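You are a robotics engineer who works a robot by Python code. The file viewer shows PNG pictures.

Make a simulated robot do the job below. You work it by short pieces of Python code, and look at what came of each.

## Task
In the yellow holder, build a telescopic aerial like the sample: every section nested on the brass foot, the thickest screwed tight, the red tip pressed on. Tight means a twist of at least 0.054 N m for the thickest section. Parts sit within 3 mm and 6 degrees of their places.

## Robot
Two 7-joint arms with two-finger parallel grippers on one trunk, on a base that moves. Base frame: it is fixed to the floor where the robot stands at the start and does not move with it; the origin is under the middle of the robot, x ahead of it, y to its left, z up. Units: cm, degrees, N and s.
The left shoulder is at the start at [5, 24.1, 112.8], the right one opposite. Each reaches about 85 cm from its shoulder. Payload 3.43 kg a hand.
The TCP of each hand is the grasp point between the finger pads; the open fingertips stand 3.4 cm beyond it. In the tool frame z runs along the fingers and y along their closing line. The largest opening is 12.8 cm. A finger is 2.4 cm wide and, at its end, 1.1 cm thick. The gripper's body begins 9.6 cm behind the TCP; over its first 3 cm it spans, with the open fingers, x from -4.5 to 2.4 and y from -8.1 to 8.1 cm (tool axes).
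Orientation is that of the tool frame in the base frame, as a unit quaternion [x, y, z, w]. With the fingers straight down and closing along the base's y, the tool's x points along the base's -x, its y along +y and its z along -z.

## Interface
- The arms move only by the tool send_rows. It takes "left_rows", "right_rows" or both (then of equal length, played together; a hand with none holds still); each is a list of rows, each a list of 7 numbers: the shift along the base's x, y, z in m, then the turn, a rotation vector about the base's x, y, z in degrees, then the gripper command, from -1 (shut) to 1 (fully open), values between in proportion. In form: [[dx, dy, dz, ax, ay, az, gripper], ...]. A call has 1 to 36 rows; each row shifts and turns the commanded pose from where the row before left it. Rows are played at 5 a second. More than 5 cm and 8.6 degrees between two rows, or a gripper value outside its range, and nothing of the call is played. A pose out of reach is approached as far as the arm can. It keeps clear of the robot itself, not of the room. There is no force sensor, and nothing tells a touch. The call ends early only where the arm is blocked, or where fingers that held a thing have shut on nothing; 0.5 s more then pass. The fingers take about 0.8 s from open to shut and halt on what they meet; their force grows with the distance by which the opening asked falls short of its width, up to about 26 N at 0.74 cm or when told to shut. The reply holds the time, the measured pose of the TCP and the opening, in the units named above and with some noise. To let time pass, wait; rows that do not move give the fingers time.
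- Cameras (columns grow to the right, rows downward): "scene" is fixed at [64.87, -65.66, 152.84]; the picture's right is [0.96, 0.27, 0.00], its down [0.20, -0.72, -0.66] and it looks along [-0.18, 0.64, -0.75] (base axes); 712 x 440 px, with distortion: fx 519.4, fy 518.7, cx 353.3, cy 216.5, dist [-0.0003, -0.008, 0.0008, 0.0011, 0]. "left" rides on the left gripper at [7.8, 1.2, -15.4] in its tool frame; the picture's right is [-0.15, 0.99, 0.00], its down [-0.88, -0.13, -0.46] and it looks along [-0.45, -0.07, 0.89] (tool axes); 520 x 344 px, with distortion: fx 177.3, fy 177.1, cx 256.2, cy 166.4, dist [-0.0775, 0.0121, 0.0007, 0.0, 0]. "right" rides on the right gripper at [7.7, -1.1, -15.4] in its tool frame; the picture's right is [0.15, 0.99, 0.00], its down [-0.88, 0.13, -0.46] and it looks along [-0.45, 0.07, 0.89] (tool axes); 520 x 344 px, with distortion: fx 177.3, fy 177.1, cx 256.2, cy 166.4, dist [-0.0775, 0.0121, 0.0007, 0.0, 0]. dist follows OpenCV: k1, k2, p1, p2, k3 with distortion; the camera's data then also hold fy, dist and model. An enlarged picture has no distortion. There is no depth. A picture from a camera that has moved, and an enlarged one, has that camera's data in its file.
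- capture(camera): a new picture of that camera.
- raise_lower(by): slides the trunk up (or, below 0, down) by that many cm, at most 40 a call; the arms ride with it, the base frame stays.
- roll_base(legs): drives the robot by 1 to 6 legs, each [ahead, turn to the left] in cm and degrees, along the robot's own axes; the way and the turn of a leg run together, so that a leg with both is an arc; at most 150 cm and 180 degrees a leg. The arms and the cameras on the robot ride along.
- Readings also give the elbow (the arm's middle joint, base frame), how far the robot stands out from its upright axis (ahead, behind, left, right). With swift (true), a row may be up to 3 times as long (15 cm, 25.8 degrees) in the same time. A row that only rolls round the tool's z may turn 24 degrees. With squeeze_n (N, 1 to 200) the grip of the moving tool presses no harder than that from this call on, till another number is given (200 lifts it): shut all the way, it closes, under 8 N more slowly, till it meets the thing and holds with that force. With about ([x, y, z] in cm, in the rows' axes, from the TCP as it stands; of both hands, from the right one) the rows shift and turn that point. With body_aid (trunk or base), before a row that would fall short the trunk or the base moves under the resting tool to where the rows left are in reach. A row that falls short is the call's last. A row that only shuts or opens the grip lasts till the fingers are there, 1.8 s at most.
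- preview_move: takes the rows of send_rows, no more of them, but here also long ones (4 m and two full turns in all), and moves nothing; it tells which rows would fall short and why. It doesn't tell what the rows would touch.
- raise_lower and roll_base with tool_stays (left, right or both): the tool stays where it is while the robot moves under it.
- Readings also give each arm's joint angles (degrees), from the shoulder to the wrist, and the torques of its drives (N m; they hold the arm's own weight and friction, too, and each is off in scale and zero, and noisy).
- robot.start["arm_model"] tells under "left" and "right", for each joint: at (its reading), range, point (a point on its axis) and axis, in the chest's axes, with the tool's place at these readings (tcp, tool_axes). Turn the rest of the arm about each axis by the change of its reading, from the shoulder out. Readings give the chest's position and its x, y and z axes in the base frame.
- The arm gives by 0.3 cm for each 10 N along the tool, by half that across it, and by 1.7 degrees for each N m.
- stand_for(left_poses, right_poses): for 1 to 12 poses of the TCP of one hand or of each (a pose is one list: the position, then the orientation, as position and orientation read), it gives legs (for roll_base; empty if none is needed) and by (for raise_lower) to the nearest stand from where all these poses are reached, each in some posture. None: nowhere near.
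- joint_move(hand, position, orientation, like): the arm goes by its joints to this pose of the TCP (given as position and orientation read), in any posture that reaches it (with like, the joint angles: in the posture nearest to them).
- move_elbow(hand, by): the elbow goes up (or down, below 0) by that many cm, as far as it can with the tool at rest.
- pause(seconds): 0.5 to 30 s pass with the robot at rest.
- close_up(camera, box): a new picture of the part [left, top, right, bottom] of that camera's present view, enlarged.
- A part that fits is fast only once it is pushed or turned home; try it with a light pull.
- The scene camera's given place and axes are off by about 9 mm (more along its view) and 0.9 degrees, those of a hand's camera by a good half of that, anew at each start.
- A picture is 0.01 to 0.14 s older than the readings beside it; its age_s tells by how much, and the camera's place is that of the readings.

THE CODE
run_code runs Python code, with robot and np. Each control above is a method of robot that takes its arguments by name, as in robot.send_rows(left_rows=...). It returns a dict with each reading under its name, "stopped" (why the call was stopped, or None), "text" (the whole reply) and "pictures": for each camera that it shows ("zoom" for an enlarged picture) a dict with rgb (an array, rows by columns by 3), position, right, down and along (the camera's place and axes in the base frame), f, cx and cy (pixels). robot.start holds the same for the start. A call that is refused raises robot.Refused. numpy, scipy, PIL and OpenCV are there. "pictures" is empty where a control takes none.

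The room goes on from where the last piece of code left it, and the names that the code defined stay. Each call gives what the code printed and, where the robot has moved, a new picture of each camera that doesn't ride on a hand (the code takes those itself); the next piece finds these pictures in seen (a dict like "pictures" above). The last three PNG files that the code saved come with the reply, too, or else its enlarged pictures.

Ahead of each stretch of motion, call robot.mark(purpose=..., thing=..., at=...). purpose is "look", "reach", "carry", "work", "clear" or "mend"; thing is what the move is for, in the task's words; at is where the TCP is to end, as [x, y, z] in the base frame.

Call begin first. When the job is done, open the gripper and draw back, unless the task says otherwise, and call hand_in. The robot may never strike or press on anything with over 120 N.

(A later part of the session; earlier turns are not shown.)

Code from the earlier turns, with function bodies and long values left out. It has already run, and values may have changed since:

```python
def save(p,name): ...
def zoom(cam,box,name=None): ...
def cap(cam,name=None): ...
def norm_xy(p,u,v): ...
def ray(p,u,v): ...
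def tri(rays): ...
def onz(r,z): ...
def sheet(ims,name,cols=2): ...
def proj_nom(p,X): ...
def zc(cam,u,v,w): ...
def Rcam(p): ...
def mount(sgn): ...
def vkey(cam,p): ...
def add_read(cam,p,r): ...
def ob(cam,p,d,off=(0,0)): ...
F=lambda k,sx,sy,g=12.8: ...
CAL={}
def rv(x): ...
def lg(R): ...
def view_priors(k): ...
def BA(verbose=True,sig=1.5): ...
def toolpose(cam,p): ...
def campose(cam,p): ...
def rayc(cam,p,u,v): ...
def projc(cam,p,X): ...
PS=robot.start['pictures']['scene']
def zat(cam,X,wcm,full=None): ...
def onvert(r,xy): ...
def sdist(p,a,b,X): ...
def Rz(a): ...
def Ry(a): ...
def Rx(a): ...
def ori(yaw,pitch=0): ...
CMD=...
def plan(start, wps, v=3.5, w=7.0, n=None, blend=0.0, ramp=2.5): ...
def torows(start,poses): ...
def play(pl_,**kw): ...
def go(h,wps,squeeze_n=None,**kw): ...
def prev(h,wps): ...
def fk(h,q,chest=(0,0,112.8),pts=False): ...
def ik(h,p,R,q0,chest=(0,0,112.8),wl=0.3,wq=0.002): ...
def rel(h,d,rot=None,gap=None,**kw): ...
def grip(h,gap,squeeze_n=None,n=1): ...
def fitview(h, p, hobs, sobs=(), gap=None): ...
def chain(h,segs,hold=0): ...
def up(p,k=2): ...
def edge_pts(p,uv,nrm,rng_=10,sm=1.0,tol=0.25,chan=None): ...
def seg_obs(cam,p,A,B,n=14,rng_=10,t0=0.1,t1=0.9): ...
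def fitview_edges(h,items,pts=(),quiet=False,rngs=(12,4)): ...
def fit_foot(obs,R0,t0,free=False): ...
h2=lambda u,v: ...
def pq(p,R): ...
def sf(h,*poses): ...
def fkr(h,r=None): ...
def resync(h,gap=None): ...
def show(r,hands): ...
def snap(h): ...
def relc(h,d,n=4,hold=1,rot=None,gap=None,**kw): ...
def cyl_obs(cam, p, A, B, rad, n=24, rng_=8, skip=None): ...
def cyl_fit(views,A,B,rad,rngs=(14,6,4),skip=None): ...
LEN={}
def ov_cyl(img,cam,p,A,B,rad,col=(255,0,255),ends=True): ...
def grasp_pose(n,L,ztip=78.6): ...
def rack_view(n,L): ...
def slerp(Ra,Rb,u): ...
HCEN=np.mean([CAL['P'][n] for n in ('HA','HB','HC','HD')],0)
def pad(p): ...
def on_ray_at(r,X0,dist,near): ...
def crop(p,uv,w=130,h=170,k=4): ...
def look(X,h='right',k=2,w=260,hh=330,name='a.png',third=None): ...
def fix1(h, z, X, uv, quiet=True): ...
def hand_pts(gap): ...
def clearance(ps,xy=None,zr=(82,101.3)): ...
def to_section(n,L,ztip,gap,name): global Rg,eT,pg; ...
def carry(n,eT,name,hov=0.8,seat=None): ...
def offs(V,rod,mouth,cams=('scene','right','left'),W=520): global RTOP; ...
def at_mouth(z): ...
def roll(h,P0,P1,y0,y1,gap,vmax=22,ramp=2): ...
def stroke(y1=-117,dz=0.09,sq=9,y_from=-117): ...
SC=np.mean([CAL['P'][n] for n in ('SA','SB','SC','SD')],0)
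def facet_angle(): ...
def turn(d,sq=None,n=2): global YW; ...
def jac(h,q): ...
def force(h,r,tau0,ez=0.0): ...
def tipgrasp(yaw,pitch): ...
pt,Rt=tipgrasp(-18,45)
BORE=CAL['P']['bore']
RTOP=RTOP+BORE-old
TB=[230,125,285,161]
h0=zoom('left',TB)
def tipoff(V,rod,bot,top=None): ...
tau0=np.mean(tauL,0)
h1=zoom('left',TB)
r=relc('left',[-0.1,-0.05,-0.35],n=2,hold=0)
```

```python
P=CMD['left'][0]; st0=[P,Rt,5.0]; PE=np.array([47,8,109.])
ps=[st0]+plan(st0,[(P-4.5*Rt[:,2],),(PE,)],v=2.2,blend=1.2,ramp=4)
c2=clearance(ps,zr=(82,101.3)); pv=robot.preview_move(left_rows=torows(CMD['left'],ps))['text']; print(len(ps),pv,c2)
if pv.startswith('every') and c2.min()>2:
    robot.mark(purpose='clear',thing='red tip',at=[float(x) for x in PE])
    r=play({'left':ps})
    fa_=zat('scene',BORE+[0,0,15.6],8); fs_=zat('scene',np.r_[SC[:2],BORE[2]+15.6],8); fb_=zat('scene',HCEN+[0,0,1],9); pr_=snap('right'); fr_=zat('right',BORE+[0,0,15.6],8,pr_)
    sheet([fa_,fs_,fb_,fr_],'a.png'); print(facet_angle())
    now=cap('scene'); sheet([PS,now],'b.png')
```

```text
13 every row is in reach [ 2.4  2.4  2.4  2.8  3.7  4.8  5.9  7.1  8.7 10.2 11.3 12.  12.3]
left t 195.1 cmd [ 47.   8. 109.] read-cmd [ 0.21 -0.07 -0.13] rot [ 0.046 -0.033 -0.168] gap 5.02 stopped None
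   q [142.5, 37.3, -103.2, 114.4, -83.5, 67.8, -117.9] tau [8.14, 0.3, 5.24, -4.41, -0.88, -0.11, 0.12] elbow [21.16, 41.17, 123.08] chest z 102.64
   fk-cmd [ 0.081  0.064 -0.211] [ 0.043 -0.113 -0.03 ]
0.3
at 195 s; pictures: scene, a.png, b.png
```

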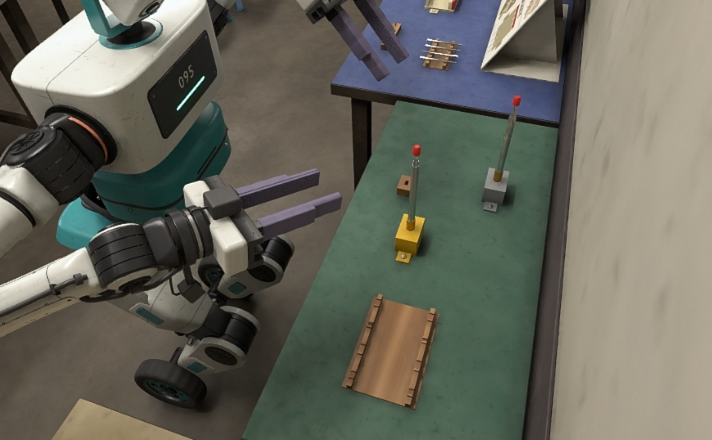

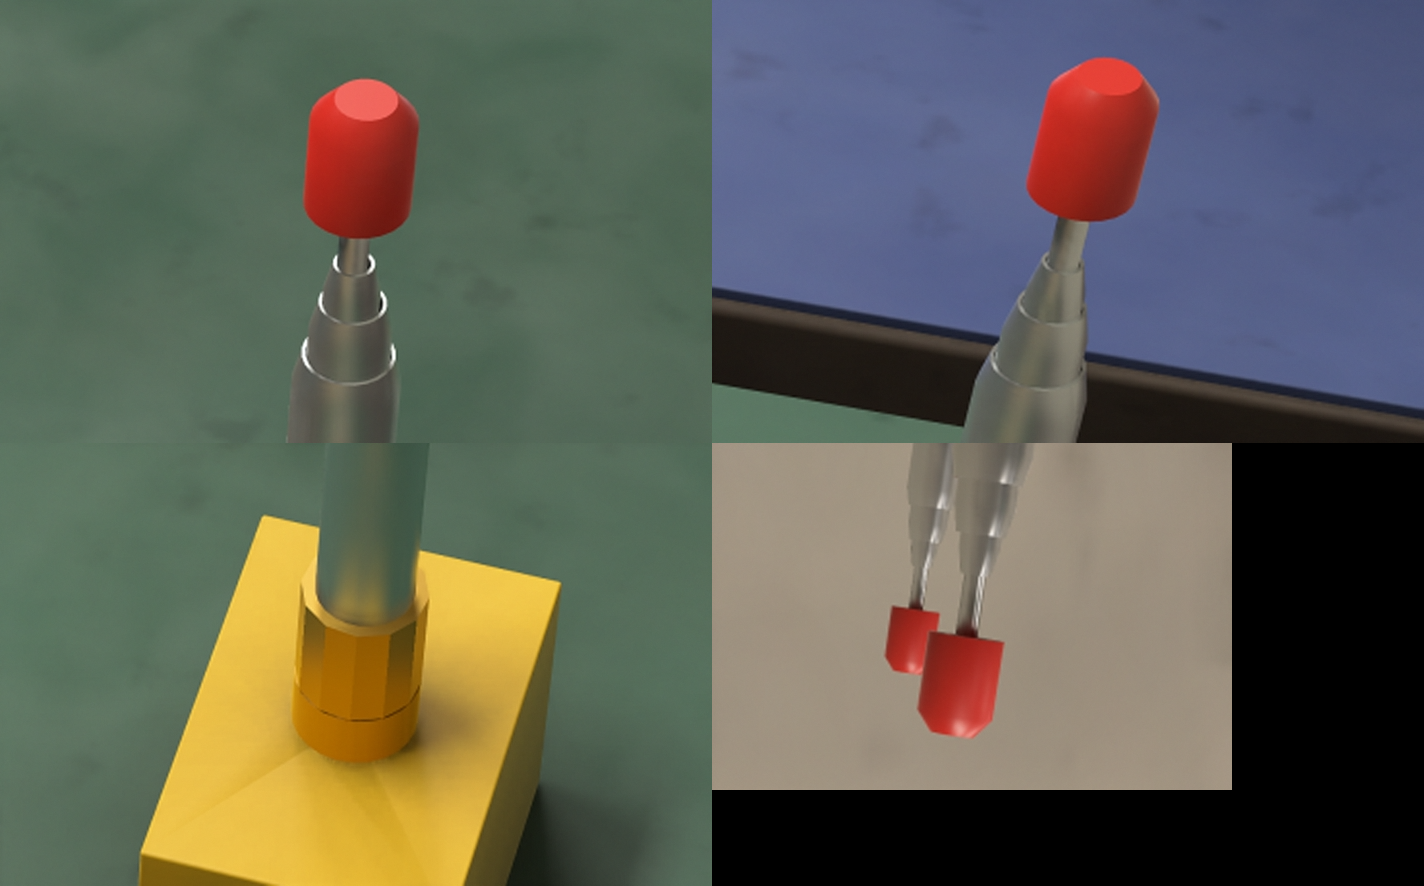

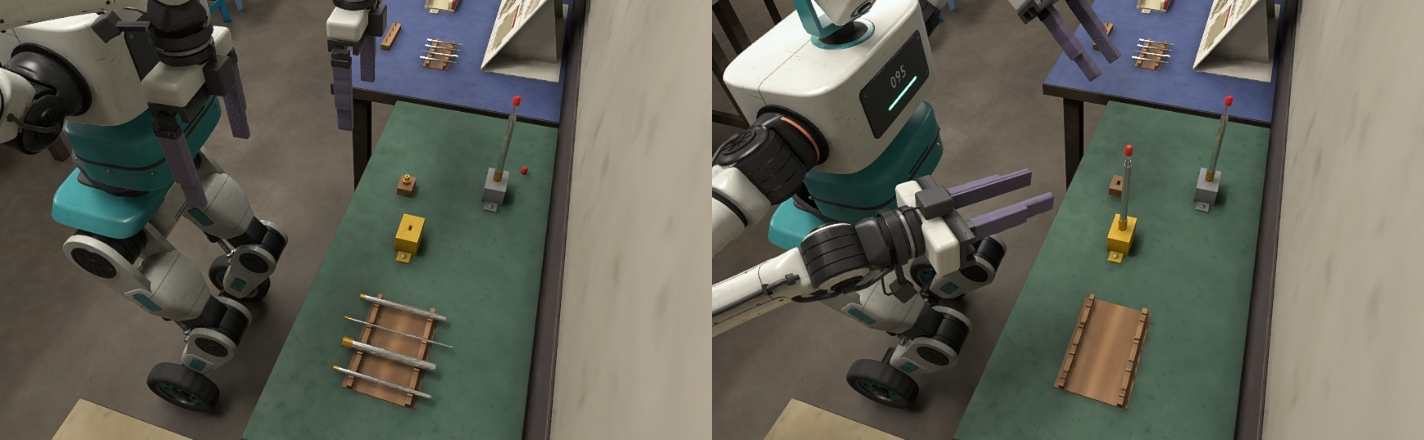

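```python
SC=np.mean([CAL['P'][n] for n in ('SA','SB','SC','SD')],0); HCEN=np.mean([CAL['P'][n] for n in ('HA','HB','HC','HD')],0)
X4=onz(rayc('scene',fa_,348.5,354),HCEN[2]+0.8+LEN['t4']); fix1('right',fr_,X4,(990-712,482-443))
ax=(X4-HCEN)/(X4-HCEN)[2]; print('lean deg',np.degrees(ax[:2]))
for n,a,b,zz in (('tip top',(366,100),(1108,77),19.3),('t2',(354,264),(1063,262),16.8),('t3',(352,302),(1052,305),16.2),('t4',(348.5,354),(1039,361),15.4)):
    print(n,round(onvert(rayc('scene',fa_,*a),(HCEN+zz*ax)[:2])[2]-HCEN[2],2),'sample',round(onvert(rayc('scene',fs_,b[0]-712,b[1]),SC[:2])[2]-SC[2],2))
pl_=snap('left'); CAL['V'].pop(vkey('right',fr_)); print('tip top, two cameras',tri([rayc('scene',fa_,366,100),rayc('right',fr_,953-712,735-443)])[0]-HCEN)
```

```text
lean deg [ 0.031 -0.062]
tip top 19.22 sample 19.32
t2 16.81 sample 16.83
t3 16.23 sample 16.24
t4 15.43 sample 15.46
tip top, two cameras [-0.031 -0.04  19.23 ]
at 195 s; pictures: none, as the robot has not moved
```

Request:
hand_in()

```text
Handed in.
```

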